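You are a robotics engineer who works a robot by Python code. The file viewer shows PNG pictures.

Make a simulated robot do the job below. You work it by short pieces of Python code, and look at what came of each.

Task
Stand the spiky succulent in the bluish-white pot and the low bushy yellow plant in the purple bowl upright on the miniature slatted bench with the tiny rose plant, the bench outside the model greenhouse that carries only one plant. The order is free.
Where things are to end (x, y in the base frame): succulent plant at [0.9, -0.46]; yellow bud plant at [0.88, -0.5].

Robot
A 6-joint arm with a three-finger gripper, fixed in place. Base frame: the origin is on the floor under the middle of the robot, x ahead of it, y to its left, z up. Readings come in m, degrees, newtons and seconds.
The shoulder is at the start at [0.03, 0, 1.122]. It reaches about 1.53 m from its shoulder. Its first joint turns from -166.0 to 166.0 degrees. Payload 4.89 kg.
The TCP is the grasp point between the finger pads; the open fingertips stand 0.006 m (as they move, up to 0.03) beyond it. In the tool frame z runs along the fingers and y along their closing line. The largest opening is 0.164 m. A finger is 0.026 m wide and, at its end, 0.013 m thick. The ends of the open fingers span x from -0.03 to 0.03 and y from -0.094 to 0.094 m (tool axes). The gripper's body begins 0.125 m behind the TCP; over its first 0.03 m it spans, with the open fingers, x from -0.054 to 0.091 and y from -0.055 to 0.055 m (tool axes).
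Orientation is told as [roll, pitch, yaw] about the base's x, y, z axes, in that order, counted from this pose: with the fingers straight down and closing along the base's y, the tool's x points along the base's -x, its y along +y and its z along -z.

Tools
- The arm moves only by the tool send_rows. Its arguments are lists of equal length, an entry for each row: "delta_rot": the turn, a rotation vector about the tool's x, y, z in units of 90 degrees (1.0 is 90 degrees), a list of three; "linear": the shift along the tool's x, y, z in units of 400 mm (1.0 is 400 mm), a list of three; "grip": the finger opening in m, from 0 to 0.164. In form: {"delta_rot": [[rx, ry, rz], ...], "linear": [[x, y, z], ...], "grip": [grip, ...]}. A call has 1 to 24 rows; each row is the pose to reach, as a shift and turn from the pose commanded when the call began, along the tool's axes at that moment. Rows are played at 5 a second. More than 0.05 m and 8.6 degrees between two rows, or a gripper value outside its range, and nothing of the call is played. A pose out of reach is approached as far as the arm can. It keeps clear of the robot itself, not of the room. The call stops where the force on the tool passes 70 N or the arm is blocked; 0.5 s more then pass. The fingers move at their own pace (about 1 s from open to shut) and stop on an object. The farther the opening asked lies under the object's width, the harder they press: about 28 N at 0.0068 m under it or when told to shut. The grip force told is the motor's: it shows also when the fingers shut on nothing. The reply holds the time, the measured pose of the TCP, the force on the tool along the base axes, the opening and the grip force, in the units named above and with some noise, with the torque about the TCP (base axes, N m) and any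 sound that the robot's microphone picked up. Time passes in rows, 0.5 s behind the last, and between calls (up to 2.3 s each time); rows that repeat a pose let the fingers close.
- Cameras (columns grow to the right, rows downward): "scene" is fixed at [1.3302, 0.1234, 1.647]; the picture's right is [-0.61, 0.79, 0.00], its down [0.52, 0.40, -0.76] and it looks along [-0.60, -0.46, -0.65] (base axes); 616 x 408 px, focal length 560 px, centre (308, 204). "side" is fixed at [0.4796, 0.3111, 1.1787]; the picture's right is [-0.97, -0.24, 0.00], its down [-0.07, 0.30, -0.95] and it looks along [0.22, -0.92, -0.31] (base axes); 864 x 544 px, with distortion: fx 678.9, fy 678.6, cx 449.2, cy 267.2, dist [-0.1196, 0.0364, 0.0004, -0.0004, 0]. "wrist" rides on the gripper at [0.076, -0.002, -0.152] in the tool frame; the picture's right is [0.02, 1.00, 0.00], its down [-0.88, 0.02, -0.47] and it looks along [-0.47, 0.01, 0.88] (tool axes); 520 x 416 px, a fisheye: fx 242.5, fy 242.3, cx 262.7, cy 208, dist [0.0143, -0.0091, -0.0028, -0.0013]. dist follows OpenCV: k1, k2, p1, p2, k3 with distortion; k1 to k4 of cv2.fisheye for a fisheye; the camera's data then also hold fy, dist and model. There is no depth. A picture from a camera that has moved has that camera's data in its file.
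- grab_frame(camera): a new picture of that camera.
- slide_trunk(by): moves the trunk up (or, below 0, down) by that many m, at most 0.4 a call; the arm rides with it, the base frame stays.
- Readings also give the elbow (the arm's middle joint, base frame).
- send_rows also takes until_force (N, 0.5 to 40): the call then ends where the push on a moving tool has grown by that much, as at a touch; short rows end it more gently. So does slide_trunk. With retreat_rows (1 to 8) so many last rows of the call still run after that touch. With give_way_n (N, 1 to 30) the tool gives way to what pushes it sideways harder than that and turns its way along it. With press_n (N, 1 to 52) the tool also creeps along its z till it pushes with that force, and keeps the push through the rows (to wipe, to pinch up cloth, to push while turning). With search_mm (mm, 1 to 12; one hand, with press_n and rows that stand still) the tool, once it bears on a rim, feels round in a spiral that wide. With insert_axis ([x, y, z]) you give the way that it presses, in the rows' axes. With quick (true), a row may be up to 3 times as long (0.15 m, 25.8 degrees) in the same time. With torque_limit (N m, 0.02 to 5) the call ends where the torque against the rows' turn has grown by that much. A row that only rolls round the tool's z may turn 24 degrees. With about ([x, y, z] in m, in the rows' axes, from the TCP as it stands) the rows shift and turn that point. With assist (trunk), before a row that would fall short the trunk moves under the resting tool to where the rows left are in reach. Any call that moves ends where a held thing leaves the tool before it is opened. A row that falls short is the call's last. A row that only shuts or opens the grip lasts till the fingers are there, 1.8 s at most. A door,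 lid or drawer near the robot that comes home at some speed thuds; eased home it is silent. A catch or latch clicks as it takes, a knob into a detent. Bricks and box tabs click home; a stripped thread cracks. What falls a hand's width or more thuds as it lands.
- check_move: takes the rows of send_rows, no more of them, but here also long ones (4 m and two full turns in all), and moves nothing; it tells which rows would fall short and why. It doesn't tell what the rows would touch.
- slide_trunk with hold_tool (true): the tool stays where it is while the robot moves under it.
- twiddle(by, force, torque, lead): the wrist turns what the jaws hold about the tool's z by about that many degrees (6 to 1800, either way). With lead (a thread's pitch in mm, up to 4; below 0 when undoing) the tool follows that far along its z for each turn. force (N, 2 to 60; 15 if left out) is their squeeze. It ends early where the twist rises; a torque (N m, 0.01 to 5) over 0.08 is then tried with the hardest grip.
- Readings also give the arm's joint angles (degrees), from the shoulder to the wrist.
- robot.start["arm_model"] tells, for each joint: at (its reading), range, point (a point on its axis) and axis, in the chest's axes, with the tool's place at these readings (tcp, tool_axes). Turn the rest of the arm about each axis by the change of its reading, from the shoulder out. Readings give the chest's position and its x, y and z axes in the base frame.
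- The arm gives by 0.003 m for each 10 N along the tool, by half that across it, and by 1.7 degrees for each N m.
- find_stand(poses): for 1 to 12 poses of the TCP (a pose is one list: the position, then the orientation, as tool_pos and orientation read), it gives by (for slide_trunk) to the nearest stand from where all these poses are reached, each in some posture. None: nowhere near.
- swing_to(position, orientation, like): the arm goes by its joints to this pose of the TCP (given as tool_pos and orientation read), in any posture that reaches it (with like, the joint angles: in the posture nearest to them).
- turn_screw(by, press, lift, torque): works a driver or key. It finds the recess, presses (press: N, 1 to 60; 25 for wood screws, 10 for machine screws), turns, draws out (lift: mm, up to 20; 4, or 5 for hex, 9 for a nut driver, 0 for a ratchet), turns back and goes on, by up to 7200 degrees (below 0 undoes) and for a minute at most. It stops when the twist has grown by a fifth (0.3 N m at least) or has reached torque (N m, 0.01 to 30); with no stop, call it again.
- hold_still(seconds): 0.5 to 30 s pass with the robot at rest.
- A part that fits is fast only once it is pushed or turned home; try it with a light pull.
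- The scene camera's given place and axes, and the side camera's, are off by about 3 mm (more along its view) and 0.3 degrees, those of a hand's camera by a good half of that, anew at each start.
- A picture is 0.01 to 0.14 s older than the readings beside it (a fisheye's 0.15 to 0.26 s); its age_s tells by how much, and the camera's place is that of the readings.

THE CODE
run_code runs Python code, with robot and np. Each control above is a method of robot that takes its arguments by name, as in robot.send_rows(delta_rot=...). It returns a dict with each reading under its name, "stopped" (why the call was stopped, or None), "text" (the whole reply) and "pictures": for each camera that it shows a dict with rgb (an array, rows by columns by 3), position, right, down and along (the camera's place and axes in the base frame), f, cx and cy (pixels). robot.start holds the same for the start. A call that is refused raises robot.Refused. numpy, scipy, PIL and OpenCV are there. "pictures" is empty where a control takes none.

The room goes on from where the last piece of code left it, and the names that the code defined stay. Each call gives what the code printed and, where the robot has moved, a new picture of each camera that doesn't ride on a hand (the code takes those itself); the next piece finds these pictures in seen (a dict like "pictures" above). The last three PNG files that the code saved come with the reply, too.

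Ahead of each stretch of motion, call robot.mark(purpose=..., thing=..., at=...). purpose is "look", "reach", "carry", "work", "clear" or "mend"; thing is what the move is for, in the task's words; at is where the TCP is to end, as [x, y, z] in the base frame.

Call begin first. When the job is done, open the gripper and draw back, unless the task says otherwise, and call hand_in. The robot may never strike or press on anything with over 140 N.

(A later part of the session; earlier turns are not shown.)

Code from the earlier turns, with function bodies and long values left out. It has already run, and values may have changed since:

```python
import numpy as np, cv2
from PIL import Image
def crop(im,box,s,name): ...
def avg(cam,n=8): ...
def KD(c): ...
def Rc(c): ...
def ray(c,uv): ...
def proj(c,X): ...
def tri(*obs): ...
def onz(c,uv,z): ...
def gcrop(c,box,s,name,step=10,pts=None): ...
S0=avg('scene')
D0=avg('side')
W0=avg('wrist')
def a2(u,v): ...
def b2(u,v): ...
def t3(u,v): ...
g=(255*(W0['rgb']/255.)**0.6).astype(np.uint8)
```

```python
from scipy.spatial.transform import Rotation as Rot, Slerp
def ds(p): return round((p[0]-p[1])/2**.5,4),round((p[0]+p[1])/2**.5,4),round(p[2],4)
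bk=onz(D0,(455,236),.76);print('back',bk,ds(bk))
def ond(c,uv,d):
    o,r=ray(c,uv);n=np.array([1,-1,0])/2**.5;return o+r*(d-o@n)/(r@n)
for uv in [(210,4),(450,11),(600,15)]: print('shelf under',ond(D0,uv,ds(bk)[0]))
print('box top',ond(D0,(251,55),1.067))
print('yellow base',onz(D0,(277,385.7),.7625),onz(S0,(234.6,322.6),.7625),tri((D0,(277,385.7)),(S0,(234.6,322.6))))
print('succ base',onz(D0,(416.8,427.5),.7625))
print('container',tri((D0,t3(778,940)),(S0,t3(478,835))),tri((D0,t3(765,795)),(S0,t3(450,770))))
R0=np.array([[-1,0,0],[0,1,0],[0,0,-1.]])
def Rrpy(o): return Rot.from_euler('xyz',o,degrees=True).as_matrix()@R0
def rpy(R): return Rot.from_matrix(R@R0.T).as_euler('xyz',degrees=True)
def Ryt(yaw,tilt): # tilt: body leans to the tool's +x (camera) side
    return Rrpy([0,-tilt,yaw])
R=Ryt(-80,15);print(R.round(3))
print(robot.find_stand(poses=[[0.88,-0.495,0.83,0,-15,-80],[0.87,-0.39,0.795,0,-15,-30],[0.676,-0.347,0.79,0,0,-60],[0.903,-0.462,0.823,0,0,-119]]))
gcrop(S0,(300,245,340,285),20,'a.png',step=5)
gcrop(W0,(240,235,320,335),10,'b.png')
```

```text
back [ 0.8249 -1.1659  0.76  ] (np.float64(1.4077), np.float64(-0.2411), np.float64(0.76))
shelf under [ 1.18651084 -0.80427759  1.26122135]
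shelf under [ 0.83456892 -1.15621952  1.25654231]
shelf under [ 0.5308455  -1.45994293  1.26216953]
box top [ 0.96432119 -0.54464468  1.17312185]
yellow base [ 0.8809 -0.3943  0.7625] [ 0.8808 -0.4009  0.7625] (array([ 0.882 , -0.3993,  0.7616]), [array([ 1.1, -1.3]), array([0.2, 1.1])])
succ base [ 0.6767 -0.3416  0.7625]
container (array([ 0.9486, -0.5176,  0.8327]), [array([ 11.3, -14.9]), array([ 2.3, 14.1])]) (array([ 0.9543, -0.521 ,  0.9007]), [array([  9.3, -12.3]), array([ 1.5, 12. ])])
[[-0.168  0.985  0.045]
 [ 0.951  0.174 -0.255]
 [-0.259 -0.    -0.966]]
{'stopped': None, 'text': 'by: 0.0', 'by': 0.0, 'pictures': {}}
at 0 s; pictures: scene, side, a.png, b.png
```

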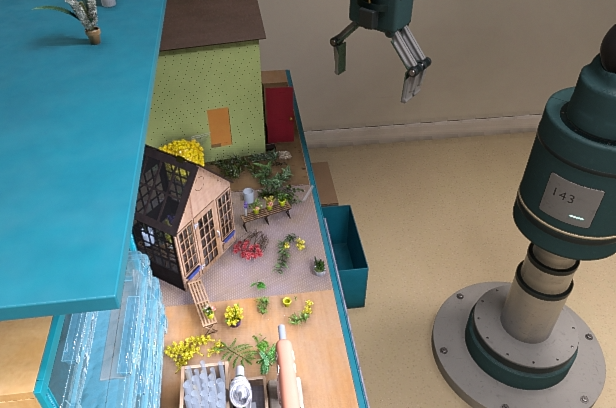

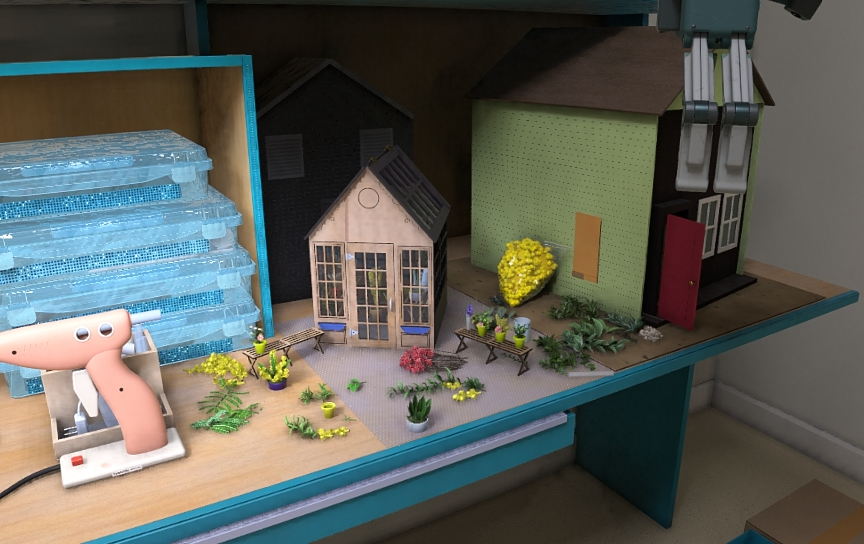

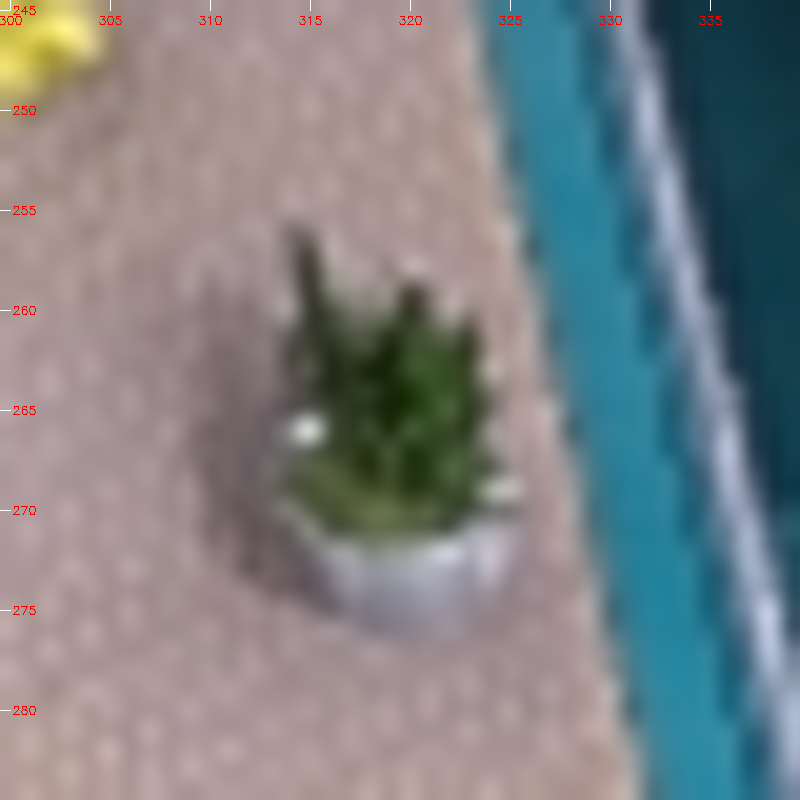

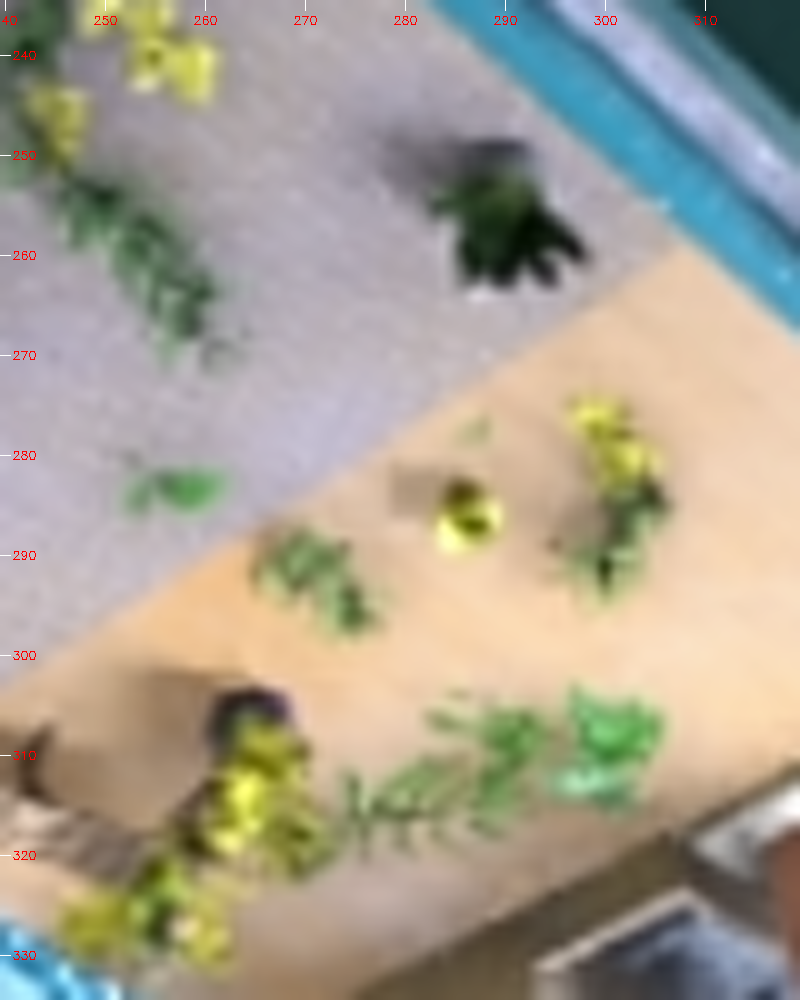

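```python
from scipy.interpolate import PchipInterpolator
CMD={'p':np.array([0.3875,-0.4180,1.0603]),'R':Rrpy([0,0,0]),'g':0.164}
LOG=[]
def rows_from(poses,grips):
    p0,R_0=CMD['p'],CMD['R']
    return dict(delta_rot=[(Rot.from_matrix(R_0.T@R).as_rotvec()/(np.pi/2)).tolist() for p,R in poses],
                linear=[(R_0.T@(p-p0)/0.4).tolist() for p,R in poses],grip=[float(g) for g in grips])
def bez(C,t):
    C=[np.array(c,float) for c in C]
    while len(C)>1: C=[a*(1-t)+b*t for a,b in zip(C[:-1],C[1:])]
    return C[0]
def plan(p,R=None,n=10,g=None,via=(),rs=(0,1),gs=(0,1)):
    R=CMD['R'] if R is None else R; g=CMD['g'] if g is None else g
    sl=Slerp([0,1],Rot.from_matrix([CMD['R'],R])); poses=[];gr=[]
    e=lambda t:(1-np.cos(np.pi*np.clip(t,0,1)))/2
    for i in range(1,n+1):
        t=i/n
        poses.append((bez([CMD['p'],*via,p],e(t)),sl(e((t-rs[0])/(rs[1]-rs[0]))).as_matrix()))
        gr.append(CMD['g']+(g-CMD['g'])*np.clip((t-gs[0])/(gs[1]-gs[0]),0,1))
    return poses,gr
def run(pl,**kw):
    poses,gr=pl
    r=robot.send_rows(**rows_from(poses,gr),**kw)
    if r['stopped']:
        CMD.update(p=np.array(r['tool_pos']),R=Rrpy(r['orientation']),g=gr[-1])
    else: CMD.update(p=poses[-1][0],R=poses[-1][1],g=gr[-1])
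    LOG.append((dict(CMD),{k:v for k,v in r.items() if k!='pictures'}))
    print(r['text']);print('stopped',r['stopped'],'cmd',CMD['p'].round(4),rpy(CMD['R']).round(1))
    return r
tgt=[0.815,-0.38,0.885]
pl=plan(tgt,Ryt(-20,15),n=17,g=0.07,via=[[0.62,-0.38,1.0]],gs=(0,.5))
print(robot.check_move(**rows_from(*pl))['text'])
robot.mark(purpose='reach',thing='low bushy yellow plant in the purple bowl',at=tgt)
r=run(pl)
W1=avg('wrist');S1=avg('scene');D1=avg('side')
print({k:v for k,v in W1.items() if k!='rgb'})
gcrop(W1,(0,0,520,416),3,'a.png',step=20)
```

```text
every row is in reach
time: 3.9
tool_pos: [0.8147, -0.3797, 0.8843]
orientation: [-0.1, -14.8, -19.9]
wrist_force: [0.3, 0.0, -0.6]
torque: [-0.02, 0.02, 0.0]
width: 0.0702
finger_force: 0.0
joint angles: [26.4, 36.5, 0.0, 141.1, 1.6, 75.3, -6.7]
elbow: [0.3459, -0.154, 1.5956]
joints allow a turn about the tool's z of: [170.0, -160.0]
trunk travel left (down, up): [-0.169, 0.221]
chest position: [0.0004, -0.0009, 1.1215]
chest axes: [[1.0, 0.0, 0.0], [0.0, 1.0, 0.0], [0.0, 0.0, 1.0]]
stopped None cmd [ 0.815 -0.38   0.885] [  0. -15. -20.]
{'position': array([ 0.7079, -0.3422,  1.013 ]), 'right': array([ 0.3205,  0.9472, -0.0082]), 'down': array([ 0.694 , -0.2289,  0.6826]), 'along': array([ 0.6447, -0.2244, -0.7307]), 'f': 242.5, 'cx': 262.7, 'cy': 208.0, 'fy': 242.3, 'dist': array([ 0.0143, -0.0091, -0.0028, -0.0013]), 'model': 'fisheye', 'age_s': 0.201}
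at 4 s; pictures: scene, side, a.png
```

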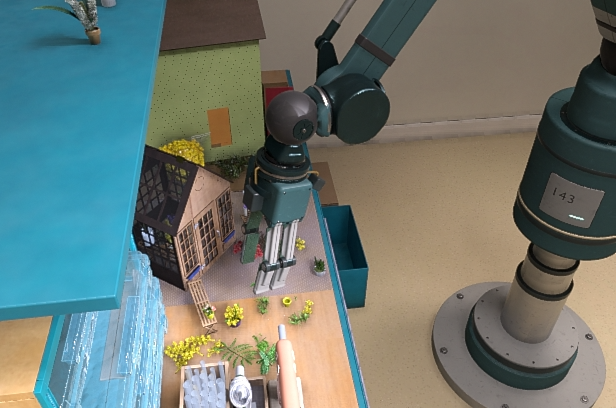

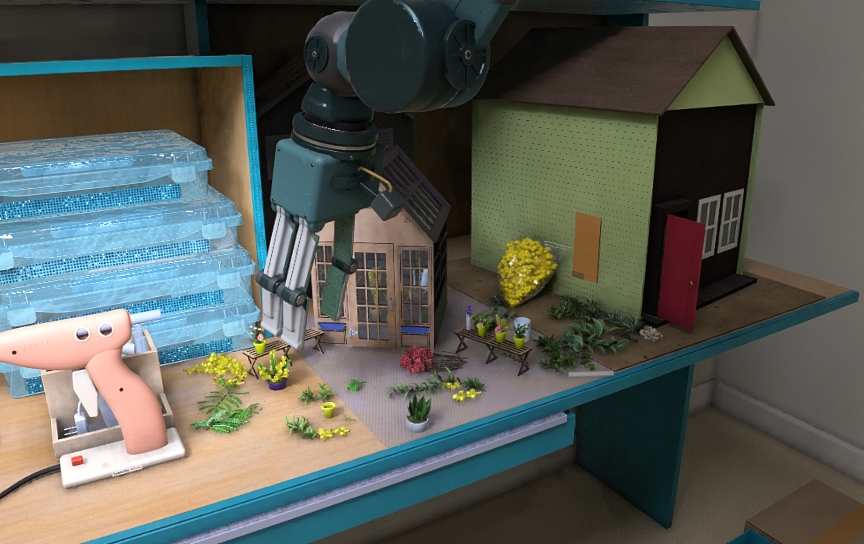

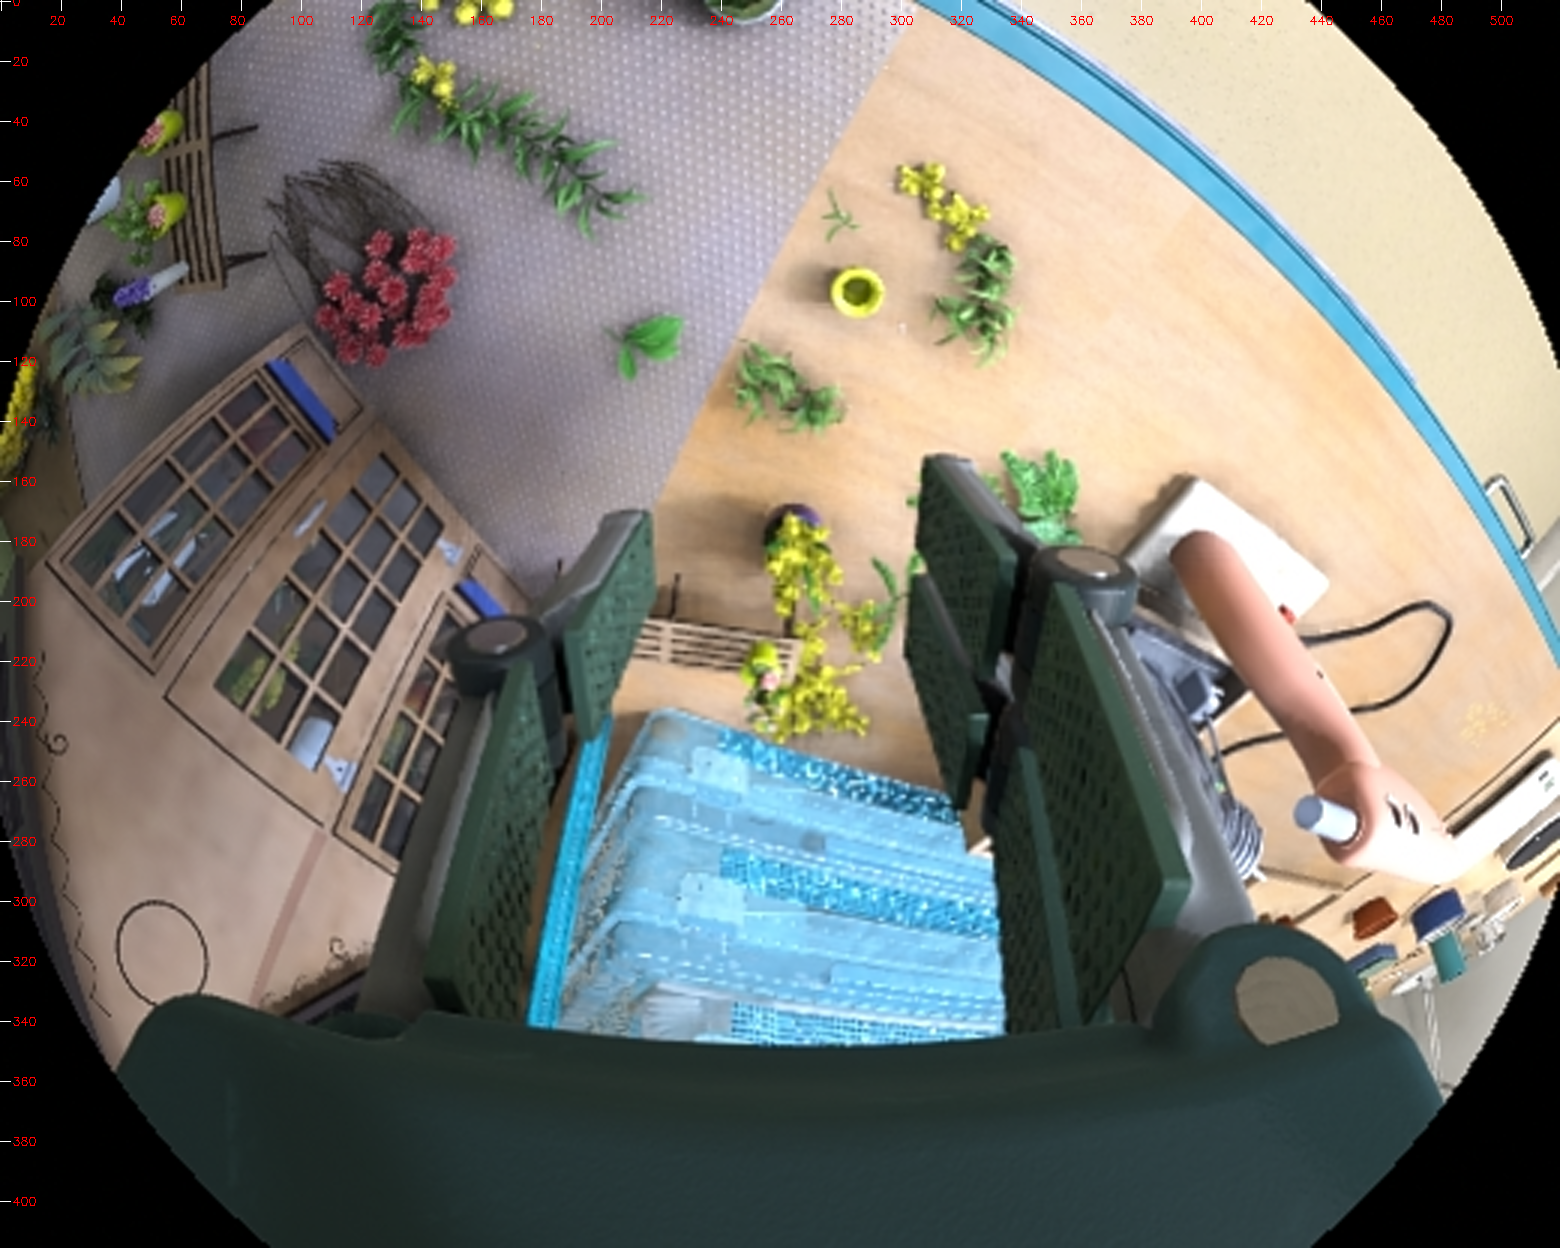

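```python
gcrop(W1,(205,155,305,255),12,'a.png',step=5)
gcrop(D1,(240,90,420,400),5,'b.png')
gcrop(S1,(220,80,350,310),6,'c.png')
```

```text
at 4 s; pictures: a.png, b.png, c.png
```

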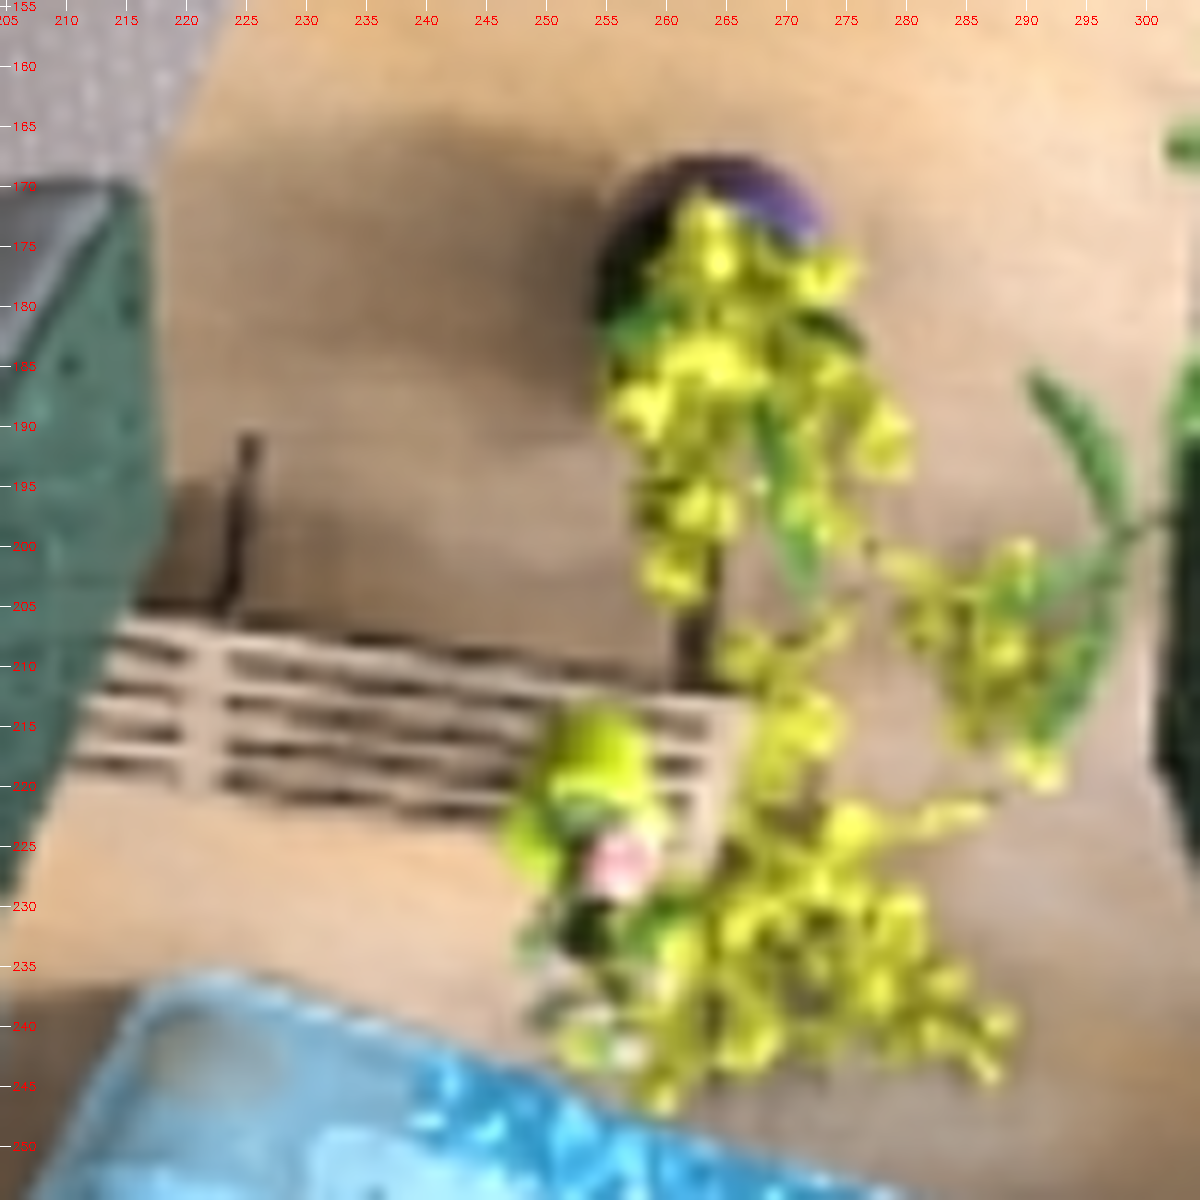

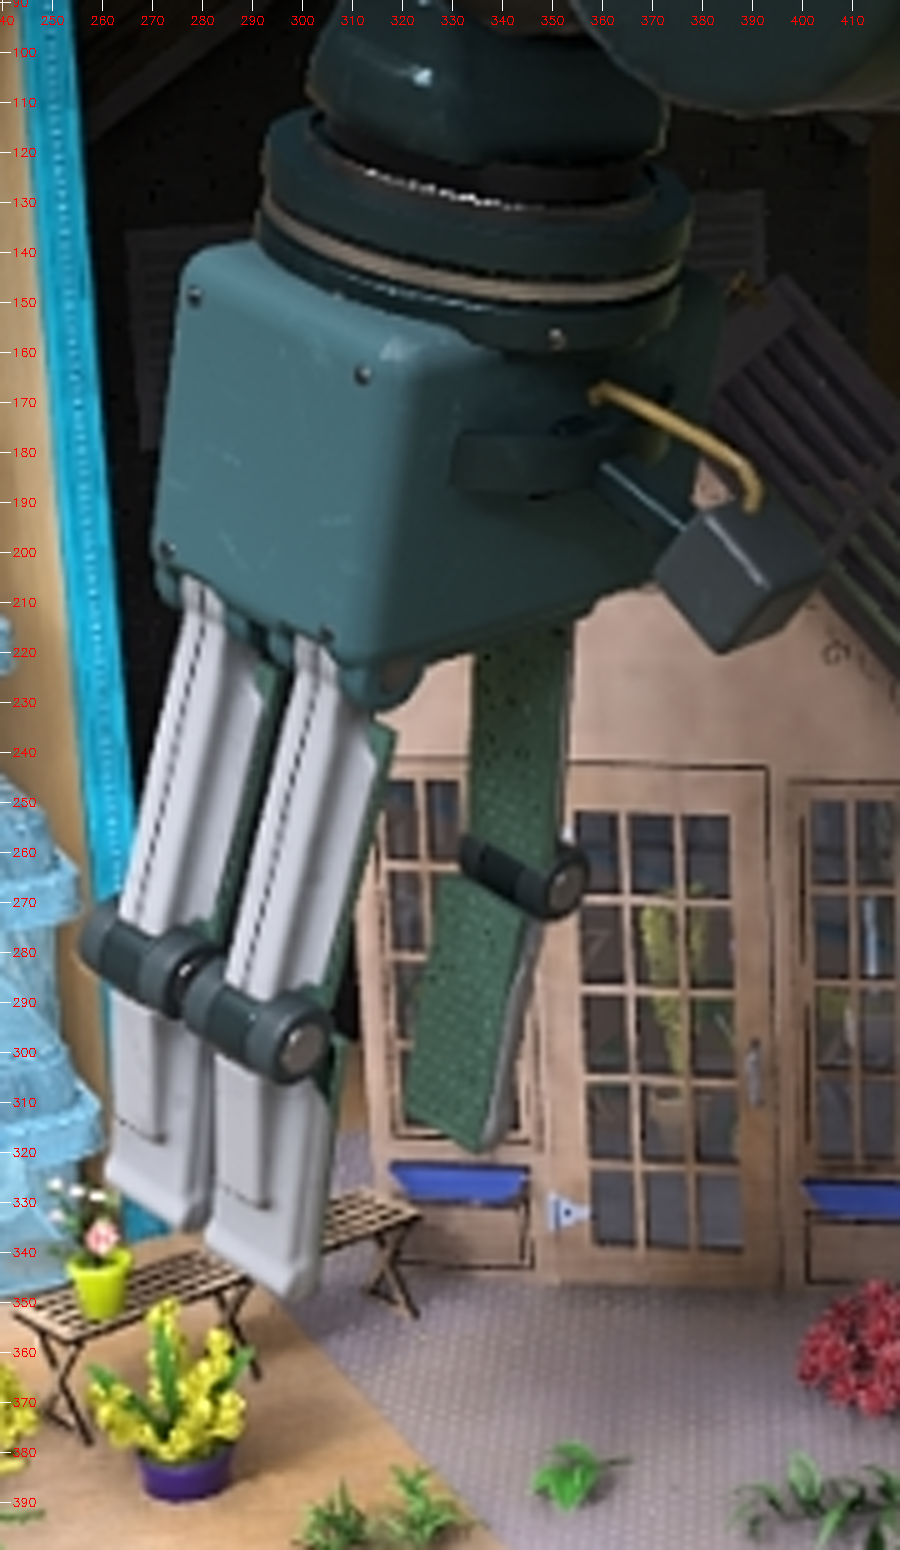

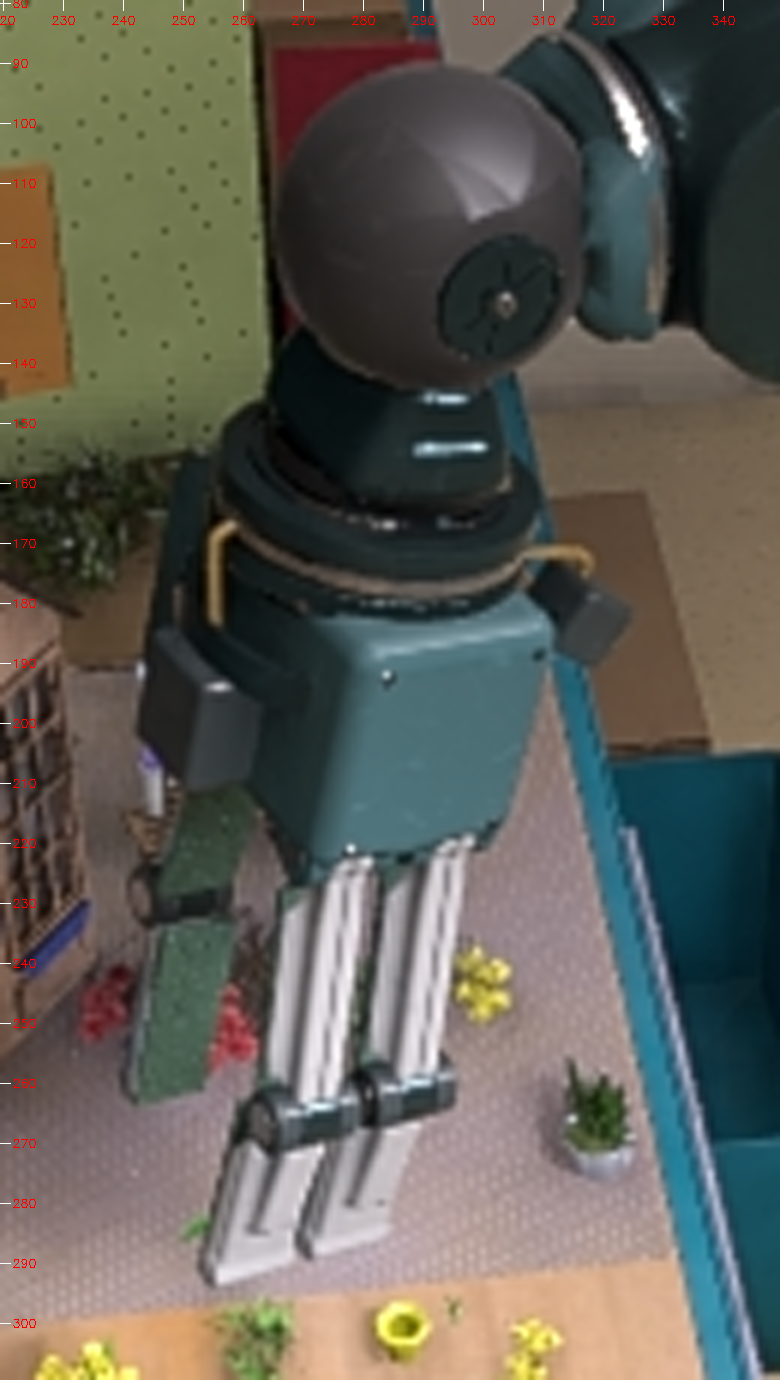

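```python
def montage(pts,cams,name,h=12,s=10):
    rows=[];org={}
    for ci,c in enumerate(cams):
        row=[]
        for n,X in pts.items():
            u,v=proj(c,X)[0];x0,y0=int(round(u))-h,int(round(v))-h
            im=cv2.copyMakeBorder(c['rgb'],600,600,600,600,cv2.BORDER_CONSTANT)[y0+600:y0+600+2*h,x0+600:x0+600+2*h]
            a=cv2.resize(np.ascontiguousarray(im),None,fx=s,fy=s,interpolation=cv2.INTER_CUBIC)
            cv2.circle(a,(int((u-x0+.5)*s),int((v-y0+.5)*s)),2,(255,0,0),-1)
            cv2.putText(a,n,(3,12),0,.45,(255,0,255),1);a[0]=0;a[:,0]=0
            org[(ci,len(row))]=(x0,y0);row.append(a)
        rows.append(np.hstack(row))
    Image.fromarray(np.vstack(rows)).save(name)
    T=2*h*s
    def back(X,Y):
        x0,y0=org[(int(Y//T),int(X//T))];return np.array([x0+(X%T+.5)/s-.5,y0+(Y%T+.5)/s-.5])
    return back
circ=tri((D0,t3(1106,594)),(S0,t3(598,550)),(W1,t3(162,955)));print(circ)
LA={'pot':[0.7864,-0.3463,0.7765],'nearL':[0.9409,-0.4206,0.7938],'nearR':[0.9169,-0.4089,0.7935],'circle':circ[0],'glue':[0.9228,-0.2431,0.9189],'paper':[0.6989,-0.2996,0.7599]}
LB={'blueLr':[0.8388,-0.5347,0.799],'blueRl':tri((D0,t3(1203,978)),(S0,t3(668,722)))[0],'blueRr':tri((D0,t3(1291,982)),(S0,t3(704,690)))[0],'rose':tri((D0,(259.8,336.8)),(S0,(213.2,308)))[0],'midleg':tri((D0,(291,365)),(W1,(225.3,191)))[0],'hinge':tri((D0,t3(1048,770)),(S0,t3(589,677)))[0]}
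bA=montage(LA,[D0,S0,W1,W0],'a.png');bB=montage(LB,[D0,S0,W1,W0],'b.png')
Pt1,Rt1=CMD['p'].copy(),CMD['R'].copy()
T=lambda q:Pt1+Rt1@np.array(q)
LC={'th+':T([.013,-.035,.027]),'th-':T([-.013,-.035,.027]),'f++':T([.03,.035,.027]),'f+':T([.004,.035,.027]),'f-':T([-.004,.035,.027]),'f--':T([-.03,.035,.027])}
bC=montage(LC,[D1,S1,W1],'c.png')
```

```text
(array([ 0.798 , -0.5452,  0.983 ]), [array([ 2.4, -0.3]), array([-0.1,  1.6]), array([0.6, 2.9])])
at 4 s; pictures: a.png, b.png, c.png
```

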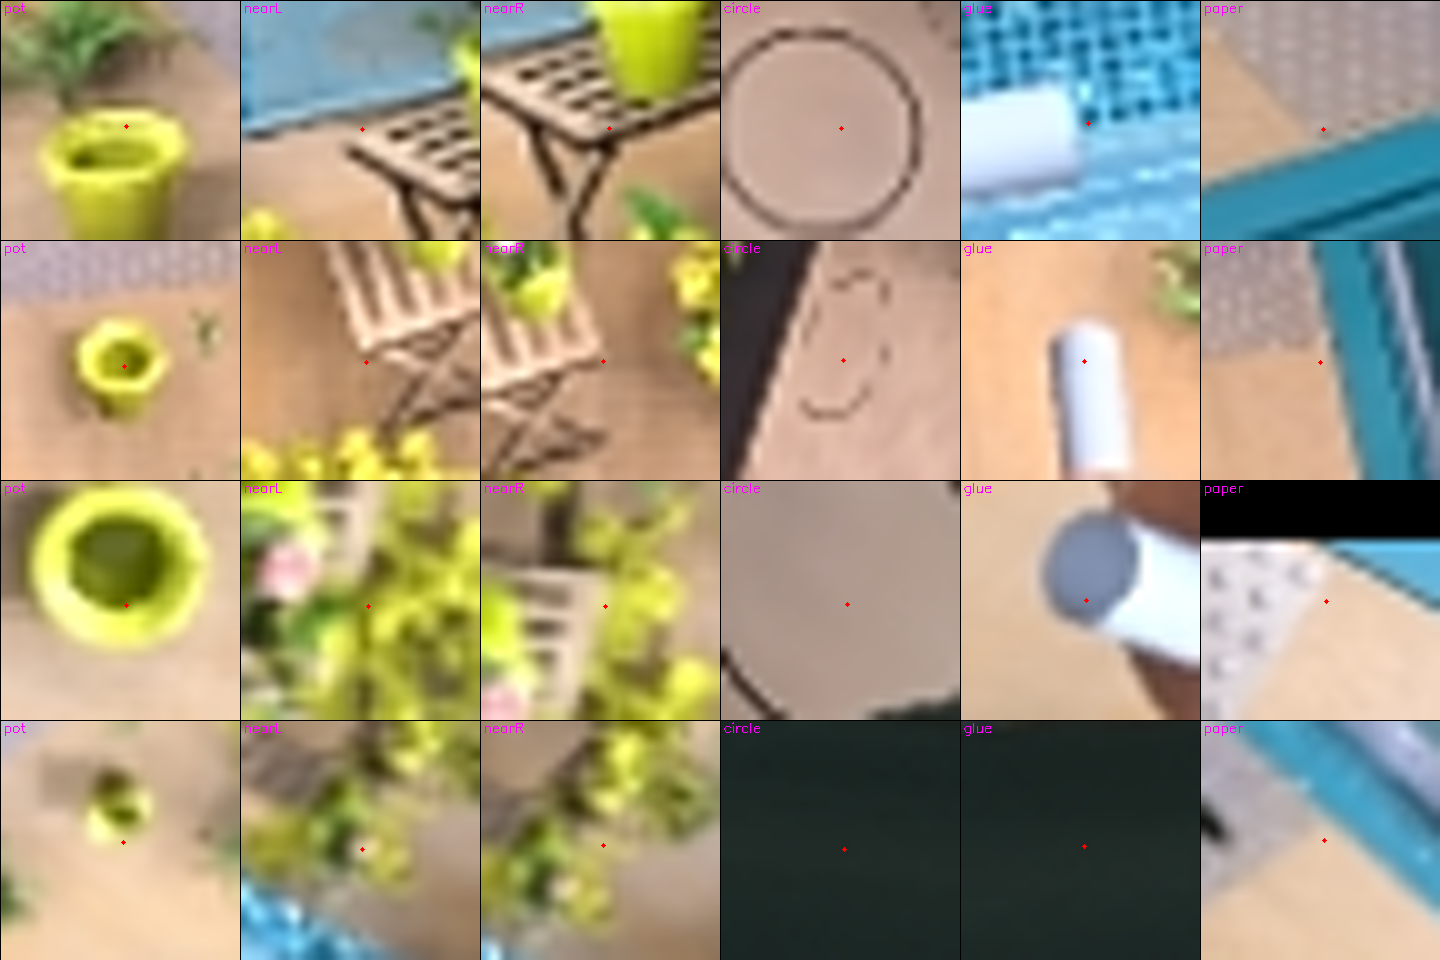

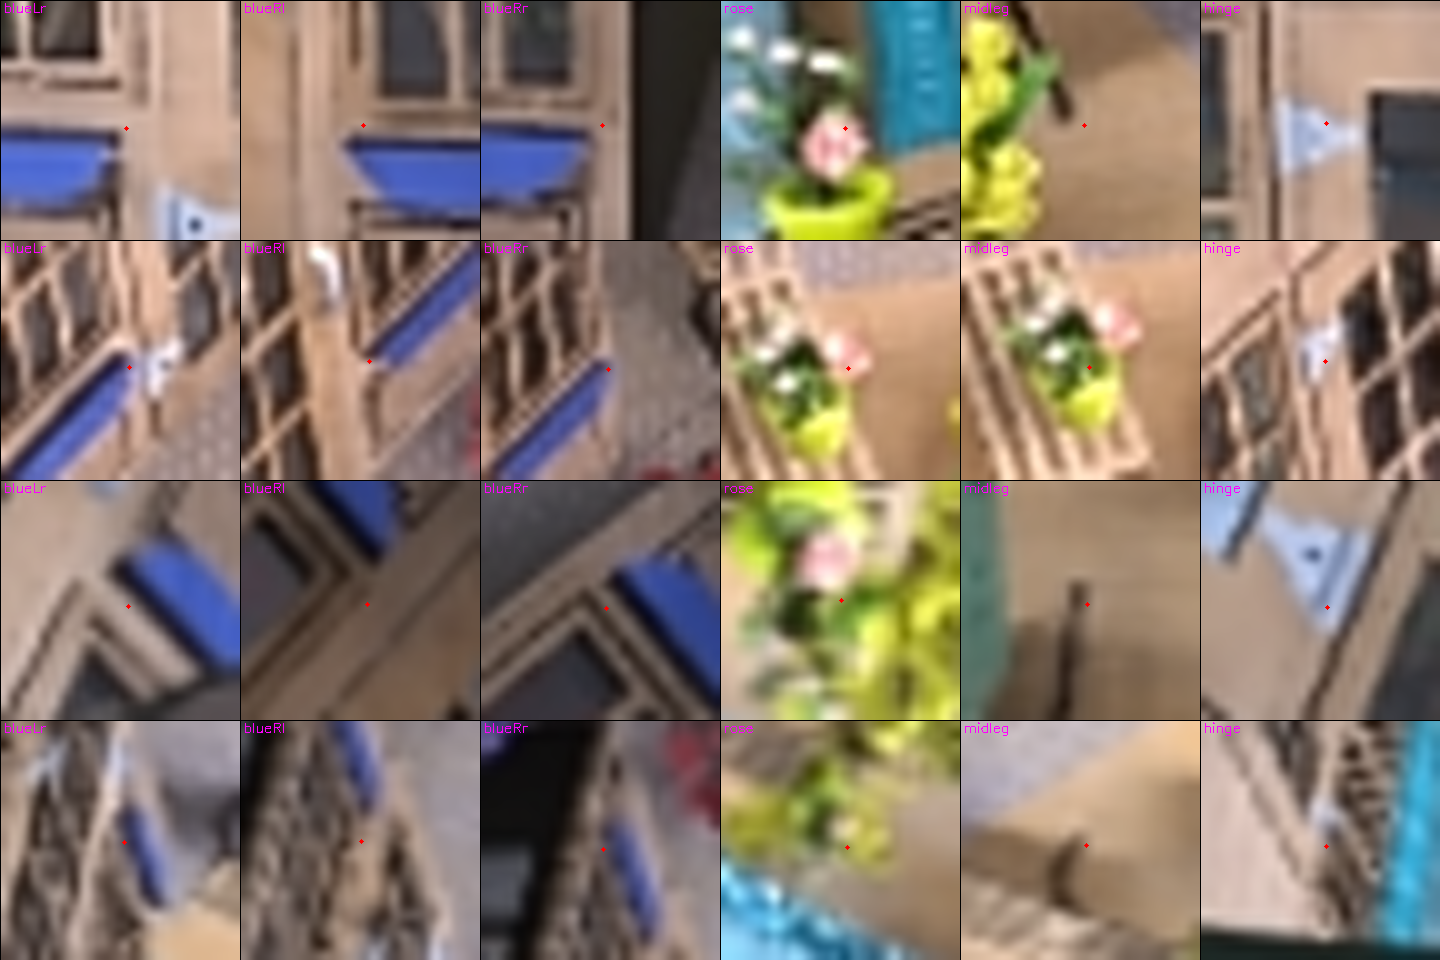

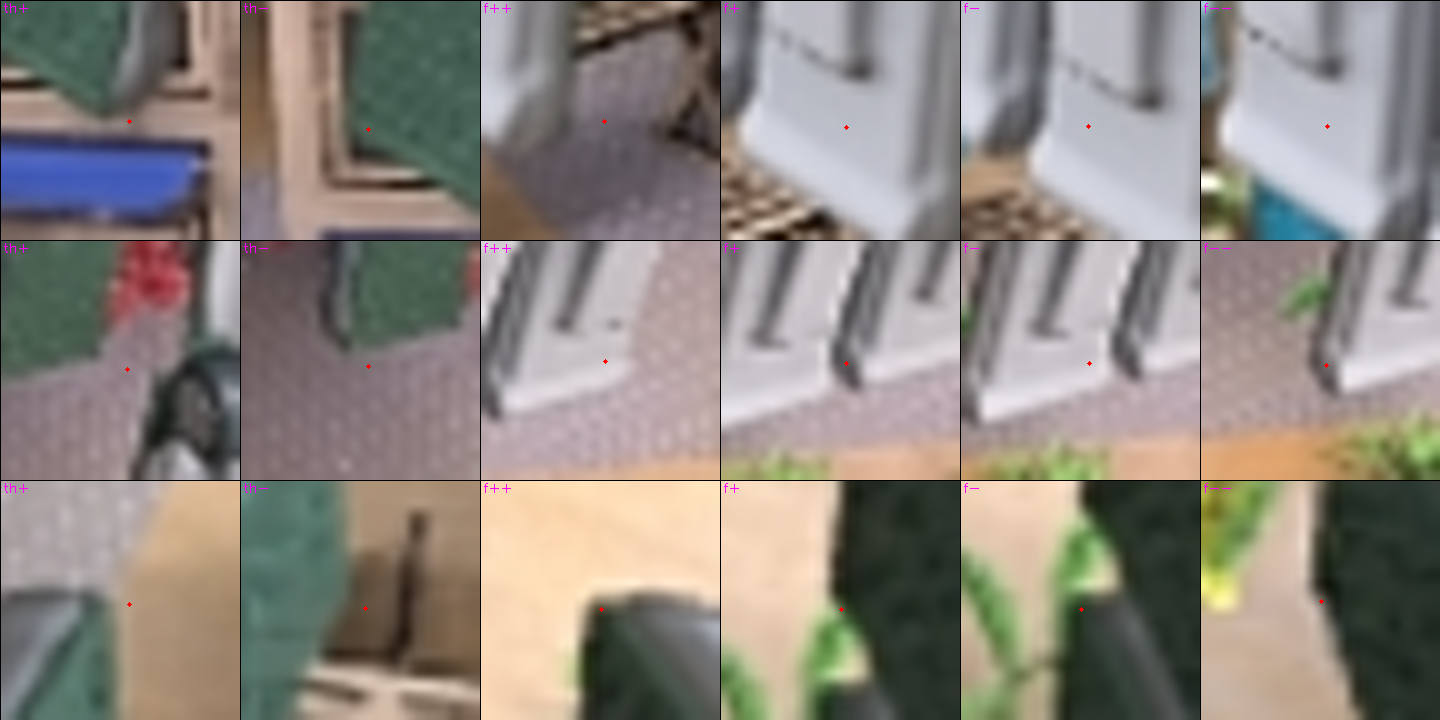

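```python
from scipy.optimize import least_squares
def cc(x0,y0,s): return lambda u,v:np.array([x0+(u+.5)/s-.5,y0+(v+.5)/s-.5])
POSE={0:(np.array([0.3875,-0.4180,1.0603]),Rrpy([0,0,0])),1:(Pt1,Rt1)}
WV={0:W0,1:W1}
for k in WV:
    p,R=POSE[k];print(R.T@(WV[k]['position']-p),(Rc(WV[k])@R).round(4).tolist())
OBS=[]
def add(n,*o):
    for cam,uv in o: OBS.append((n,cam,np.array(uv,float)))
add('pot',('D',bA(114,148)),('S',bA(122,355)),(1,bA(120,566)),(0,bA(119,809)))
add('nearL',('D',bA(346,145)),('S',bA(362,350)))
add('nearR',('D',bA(590,141)),('S',bA(603,347)),(1,bA(606,571)))
add('circle',('D',bA(816,132)),('S',bA(845,344)),(1,t3(162,954)))
add('glue',('D',bA(1074,132)),('S',bA(1085,343)),(1,bA(1089,568)))
add('paper',('D',bA(1315,148)),('S',bA(1331,346)),(1,bA(1336,561)),(0,bA(1316,806)))
add('blueLr',('D',bB(116,140)),('S',bB(128,356)),(1,bB(121,560)),(0,bB(128,806)))
add('blueRl',('D',bB(345,146)),('S',bB(376,350)),(1,bB(381,555)),(0,bB(366,810)))
add('blueRr',('D',bB(588,139)),('S',bB(608,361)),(1,bB(620,566)),(0,bB(608,818)))
add('rose',('D',bB(832,145)),('S',bB(846,355)),(1,bB(829,558)))
add('midleg',('D',bB(1068,122)),(1,bB(1080,582)))
cD=cc(240,90,5);cS=cc(220,80,6);cD0=cc(600,0,5)
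TOBS=[('sb-',0,'D',cD0(467,133)),('sb+',0,'D',cD0(739,139)),('sb-',1,'D',cD(168,549)),('sb+',1,'D',cD(326,634)),('st-',1,'D',cD(194,295)),('st+',1,'D',cD(362,373)),
('sb-',1,'S',cS(351,849)),('st-',1,'S',cS(388,677)),('st+',1,'S',cS(539,655)),('ball',1,'S',cS(430,228)),
('th+',1,'D',bC(106,119)),('th-',1,'D',bC(348,133)),('th+',1,'S',bC(102,354)),('th-',1,'S',bC(346,351)),('th+',1,1,bC(110,598))]
def toolpt(n,t):
    s=1 if n[-1]=='+' else -1
    return {'sb':[s*t[0],t[1],t[2]],'st':[s*t[0],t[1],t[3]],'ba':[0,0,-0.297],'th':[s*t[4],t[5],t[6]]}[n[:2]]
def pert(c,x):
    R=Rc(c);R2=Rot.from_rotvec(x[3:6]).as_matrix()@R
    d=dict(c);d.update(position=c['position']+R.T@x[:3],right=R2[0],down=R2[1],along=R2[2]);return d
def ba():
    global CAL,LM,CAMS
    names=sorted({o[0] for o in OBS});ks=sorted(WV)
    raw={'D':D0,'S':S0,**WV}
    X0=[tri(*[(raw[c],uv) for n,c,uv in OBS if n==m])[0] for m in names]
    t0=np.array([.026,.055,-.133,-.19,.013,-.035,.027]);o=25+6*len(ks)
    def cams(x):
        C={'D':pert(D0,x[0:6]),'S':pert(S0,x[6:12])}
        for i,k in enumerate(ks):C[k]=pert(WV[k],x[12:18]+x[25+6*i:31+6*i])
        return C
    def f(x):
        C=cams(x);X=x[o:].reshape(-1,3);r=[]
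        for n,c,uv in OBS:r+=list((proj(C[c],X[names.index(n)])[0]-uv)/.35)
        for n,k,c,uv in TOBS:r+=list((proj(C[c],POSE[k][0]+POSE[k][1]@toolpt(n,x[18:25]))[0]-uv)/.5)
        sg=np.array([.003,.003,.005]+[.005]*3)
        r+=list(x[0:6]/sg)+list(x[6:12]/sg)+list(x[12:18]/sg/.6)+list((x[18:25]-t0)/[.01,.002,.02,.02,.001,.001,.005])
        for i in range(len(ks)):r+=list(x[25+6*i:31+6*i]/([.0003]*3+[.001]*3))
        return np.array(r)
    s=least_squares(f,np.r_[np.zeros(18),t0,np.zeros(6*len(ks)),np.ravel(X0)],loss='soft_l1',x_scale=.001)
    CAL=s.x[:25];CAMS=cams(s.x);LM=dict(zip(names,s.x[o:].reshape(-1,3)))
    print(CAL.round(4));print('rms',np.sqrt(np.mean(s.fun**2)),'max',np.abs(s.fun).max())
    for n in LM:print(n,LM[n].round(4))
fD=lambda c:pert(c,CAL[0:6]);fS=lambda c:pert(c,CAL[6:12]);fW=lambda c:pert(c,CAL[12:18])
ba()
print(tri((fD(D0),(277,385.7)),(fS(S0),(234.6,322.6))))
```

```text
[ 0.0764 -0.0024 -0.1515] [[0.0225, 0.9997, -0.0008], [-0.8807, 0.0194, -0.4733], [-0.4732, 0.0113, 0.8809]]
[ 0.07657082 -0.00110998 -0.15303244] [[0.0242, 0.9997, 0.002], [-0.8822, 0.0223, -0.4703], [-0.4702, 0.0096, 0.8825]]
[ 0.001   0.0008  0.0007  0.     -0.0025 -0.0028  0.0054 -0.0008  0.0048
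  0.0041  0.0013 -0.0023  0.0016 -0.     -0.0017  0.0073 -0.002   0.0016
  0.024   0.0561 -0.14   -0.1964  0.0125 -0.0352  0.0274]
rms 0.5606681238210395 max 2.7840582262803895
blueLr [ 0.8356 -0.5319  0.7979]
blueRl [ 0.7558 -0.5422  0.7981]
blueRr [ 0.7147 -0.5476  0.7974]
circle [ 0.7955 -0.5403  0.9832]
glue [ 0.9192 -0.2406  0.9194]
midleg [ 0.8874 -0.4562  0.7609]
nearL [ 0.9384 -0.4184  0.793 ]
nearR [ 0.9142 -0.4056  0.7936]
paper [ 0.6959 -0.2958  0.7597]
pot [ 0.7841 -0.344   0.775 ]
rose [ 0.9087 -0.4173  0.8185]
(array([ 0.8795, -0.3971,  0.7609]), [array([-0.2,  0.3]), array([-0. , -0.2])])
at 4 s; pictures: none, as the robot has not moved
```

```python
for i in range(3):
    c=robot.grab_frame(camera='wrist')['pictures']['wrist'];print(c['position'],c['along'],c['right'])
for w,p,o in [(W0,[0.388,-0.4178,1.0605],[-0.1,0,0]),(W1,r['tool_pos'],r['orientation'])]:
    R=Rrpy(o);print(R.T@(w['position']-p),(Rc(w)@R).round(4).tolist())
Dc,Sc,W1c=fD(D0),fS(S0),CAMS[1]
cw=cc(205,155,12);cd=cc(230,310,10);cs=cc(175,265,12)
YB=np.array([0.8795,-0.3971,0.7605])
for n,a,b,c in [('green right',(600,500),(752,468),(625,340)),('green left',(282,535),(610,668),(810,590)),('yel top',(435,420),(640,520),(672,575)),('yel right top',(538,482),(728,487),(645,405)),('yel right low',(560,612),(797,540),(705,230)),('yel front',(440,700),(800,625),(828,275)),('yel left',(345,668),(712,700),(885,445))]:
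    X,e=tri((Dc,cd(*a)),(Sc,cs(*b)),(W1c,cw(*c)));print(n,(X-YB).round(4),e)
def circle(c,r,n=24,ax=None):
    t=np.linspace(0,2*np.pi,n,endpoint=False);q=np.c_[r*np.cos(t),r*np.sin(t),0*t]
    if ax is not None:q=q@ax.T
    return np.array(c)+q
pts=np.vstack([circle(YB,.0112),circle(YB+[0,0,.012],.0125)])
Image.fromarray(np.hstack([gcrop(Dc,(252,345,302,395),10,None,pts=pts),gcrop(Sc,(210,290,260,340),10,None,pts=pts),gcrop(W1c,(240,160,290,210),10,None,pts=pts)])).save('a.png')
```

```text
[ 0.7079 -0.3422  1.013 ] [ 0.6447 -0.2244 -0.7307] [ 0.3205  0.9472 -0.0082]
[ 0.7079 -0.3422  1.013 ] [ 0.6447 -0.2244 -0.7307] [ 0.3205  0.9472 -0.0082]
[ 0.7079 -0.3422  1.013 ] [ 0.6447 -0.2244 -0.7307] [ 0.3205  0.9472 -0.0082]
[ 0.0769     -0.00286406 -0.15129523] [[0.0225, 0.9997, -0.0025], [-0.8807, 0.0186, -0.4734], [-0.4732, 0.0129, 0.8809]]
[ 0.07655597 -0.00135936 -0.15334117] [[0.0225, 0.9997, 0.0008], [-0.8806, 0.0202, -0.4734], [-0.4733, 0.0099, 0.8808]]
green right [-0.0179 -0.0048  0.0375] [array([-1. ,  0.5]), array([ 0.2, -0.4]), array([-0.7,  0. ])]
green left [0.0229 0.0018 0.0318] [array([ 0.2, -0.2]), array([0. , 0.2]), array([ 0., -0.])]
yel top [ 0.0051 -0.0071  0.0453] [array([-0.4,  0.4]), array([-0. , -0.3]), array([-0.1,  0. ])]
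yel right top [-0.011  -0.0041  0.0397] [array([-0. ,  0.5]), array([-0.1, -0.3]), array([0.2, 0.2])]
yel right low [-0.0176  0.0038  0.0254] [array([0.5, 0.8]), array([ 0.2, -0.1]), array([0.1, 1.2])]
yel front [-0.0062  0.0135  0.0193] [array([ 1.4, -1.3]), array([-0.1,  1. ]), array([ 0.6, -0.2])]
yel left [0.0121 0.0122 0.0209] [array([-1.6, -1.4]), array([0.1, 0.1]), array([-0.9, -2. ])]
at 4 s; pictures: a.png
```

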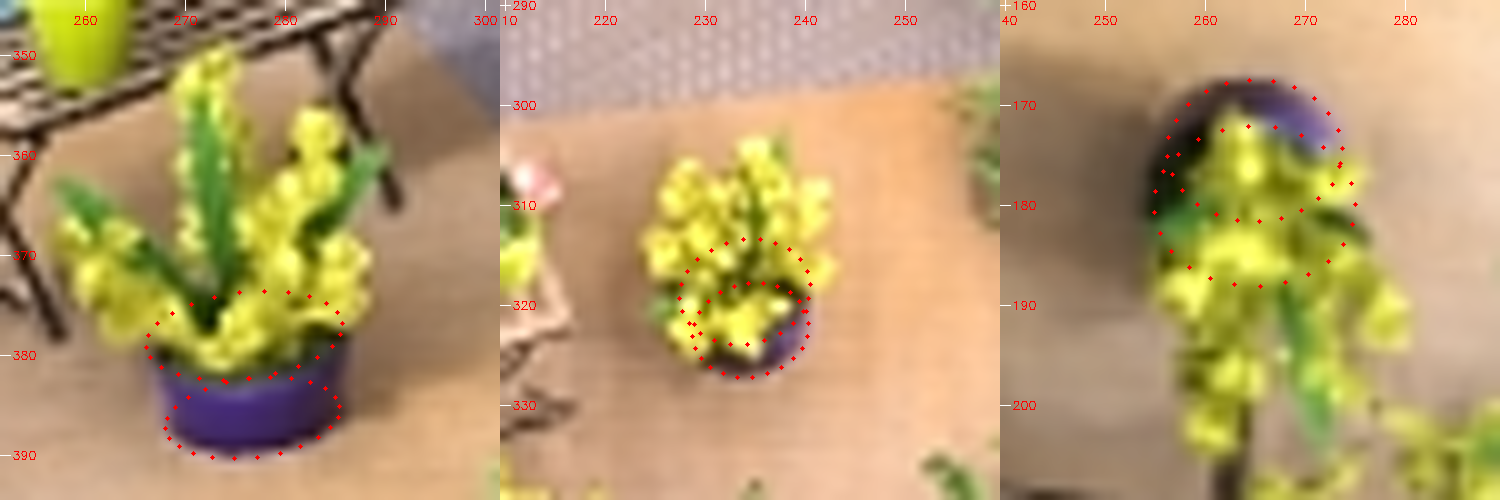

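```python
RCE=Rc(W0)@Rrpy([0,0,0]);TCE=np.array([0.0764,-0.0022,-0.1521])
def toolpose(w):
    R=Rc(w).T@RCE;return w['position']-R@TCE,R
for k in WV:POSE[k]=toolpose(WV[k]);print(POSE[k][0],rpy(POSE[k][1]))
def look(k):
    WV[k]=avg('wrist');SV[k]=avg('scene');DV[k]=avg('side');POSE[k]=toolpose(WV[k]);print('pose',POSE[k][0].round(4),rpy(POSE[k][1]).round(2))
SV={0:S0,1:S1};DV={0:D0,1:D1}
Rg=Ryt(-3,10)
axis_pt=np.array([0.8825,-0.3952,0.7805])
tgt=axis_pt-Rg[:,2]*(0.029+0.040)
robot.mark(purpose='reach',thing='low bushy yellow plant in the purple bowl',at=tgt.tolist())
r=run(plan(tgt,Rg,n=7,g=0.05,via=[[0.86,-0.394,0.875]],gs=(0,.5)))
look(2)
gcrop(WV[2],(205,120,325,240),10,'a.png',step=5)
gcrop(DV[2],(230,290,340,400),8,'b.png')
gcrop(SV[2],(180,255,280,345),9,'c.png')
```

```text
[ 0.3875 -0.4182  1.0597] [0. 0. 0.]
[ 0.81447852 -0.37897705  0.88546695] [ -0.18965906 -14.80557566 -19.90019518]
time: 5.7
tool_pos: [0.8699, -0.3952, 0.8493]
orientation: [0.0, -9.8, -3.0]
wrist_force: [-0.7, 0.5, 0.7]
torque: [-0.02, 0.0, 0.01]
width: 0.05
finger_force: 0.1
joint angles: [26.4, 44.3, 0.0, 137.7, 3.9, 81.0, -23.7]
elbow: [0.3984, -0.1854, 1.5472]
joints allow a turn about the tool's z of: [190.0, -140.0]
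trunk travel left (down, up): [-0.169, 0.221]
chest position: [0.0004, -0.0009, 1.1215]
chest axes: [[1.0, 0.0, 0.0], [0.0, 1.0, 0.0], [0.0, 0.0, 1.0]]
stopped None cmd [ 0.8705 -0.3946  0.8485] [ -0. -10.  -3.]
pose [ 0.8706 -0.3941  0.8494] [-0.08 -9.85 -3.07]
at 6 s; pictures: scene, side, a.png, b.png, c.png
```

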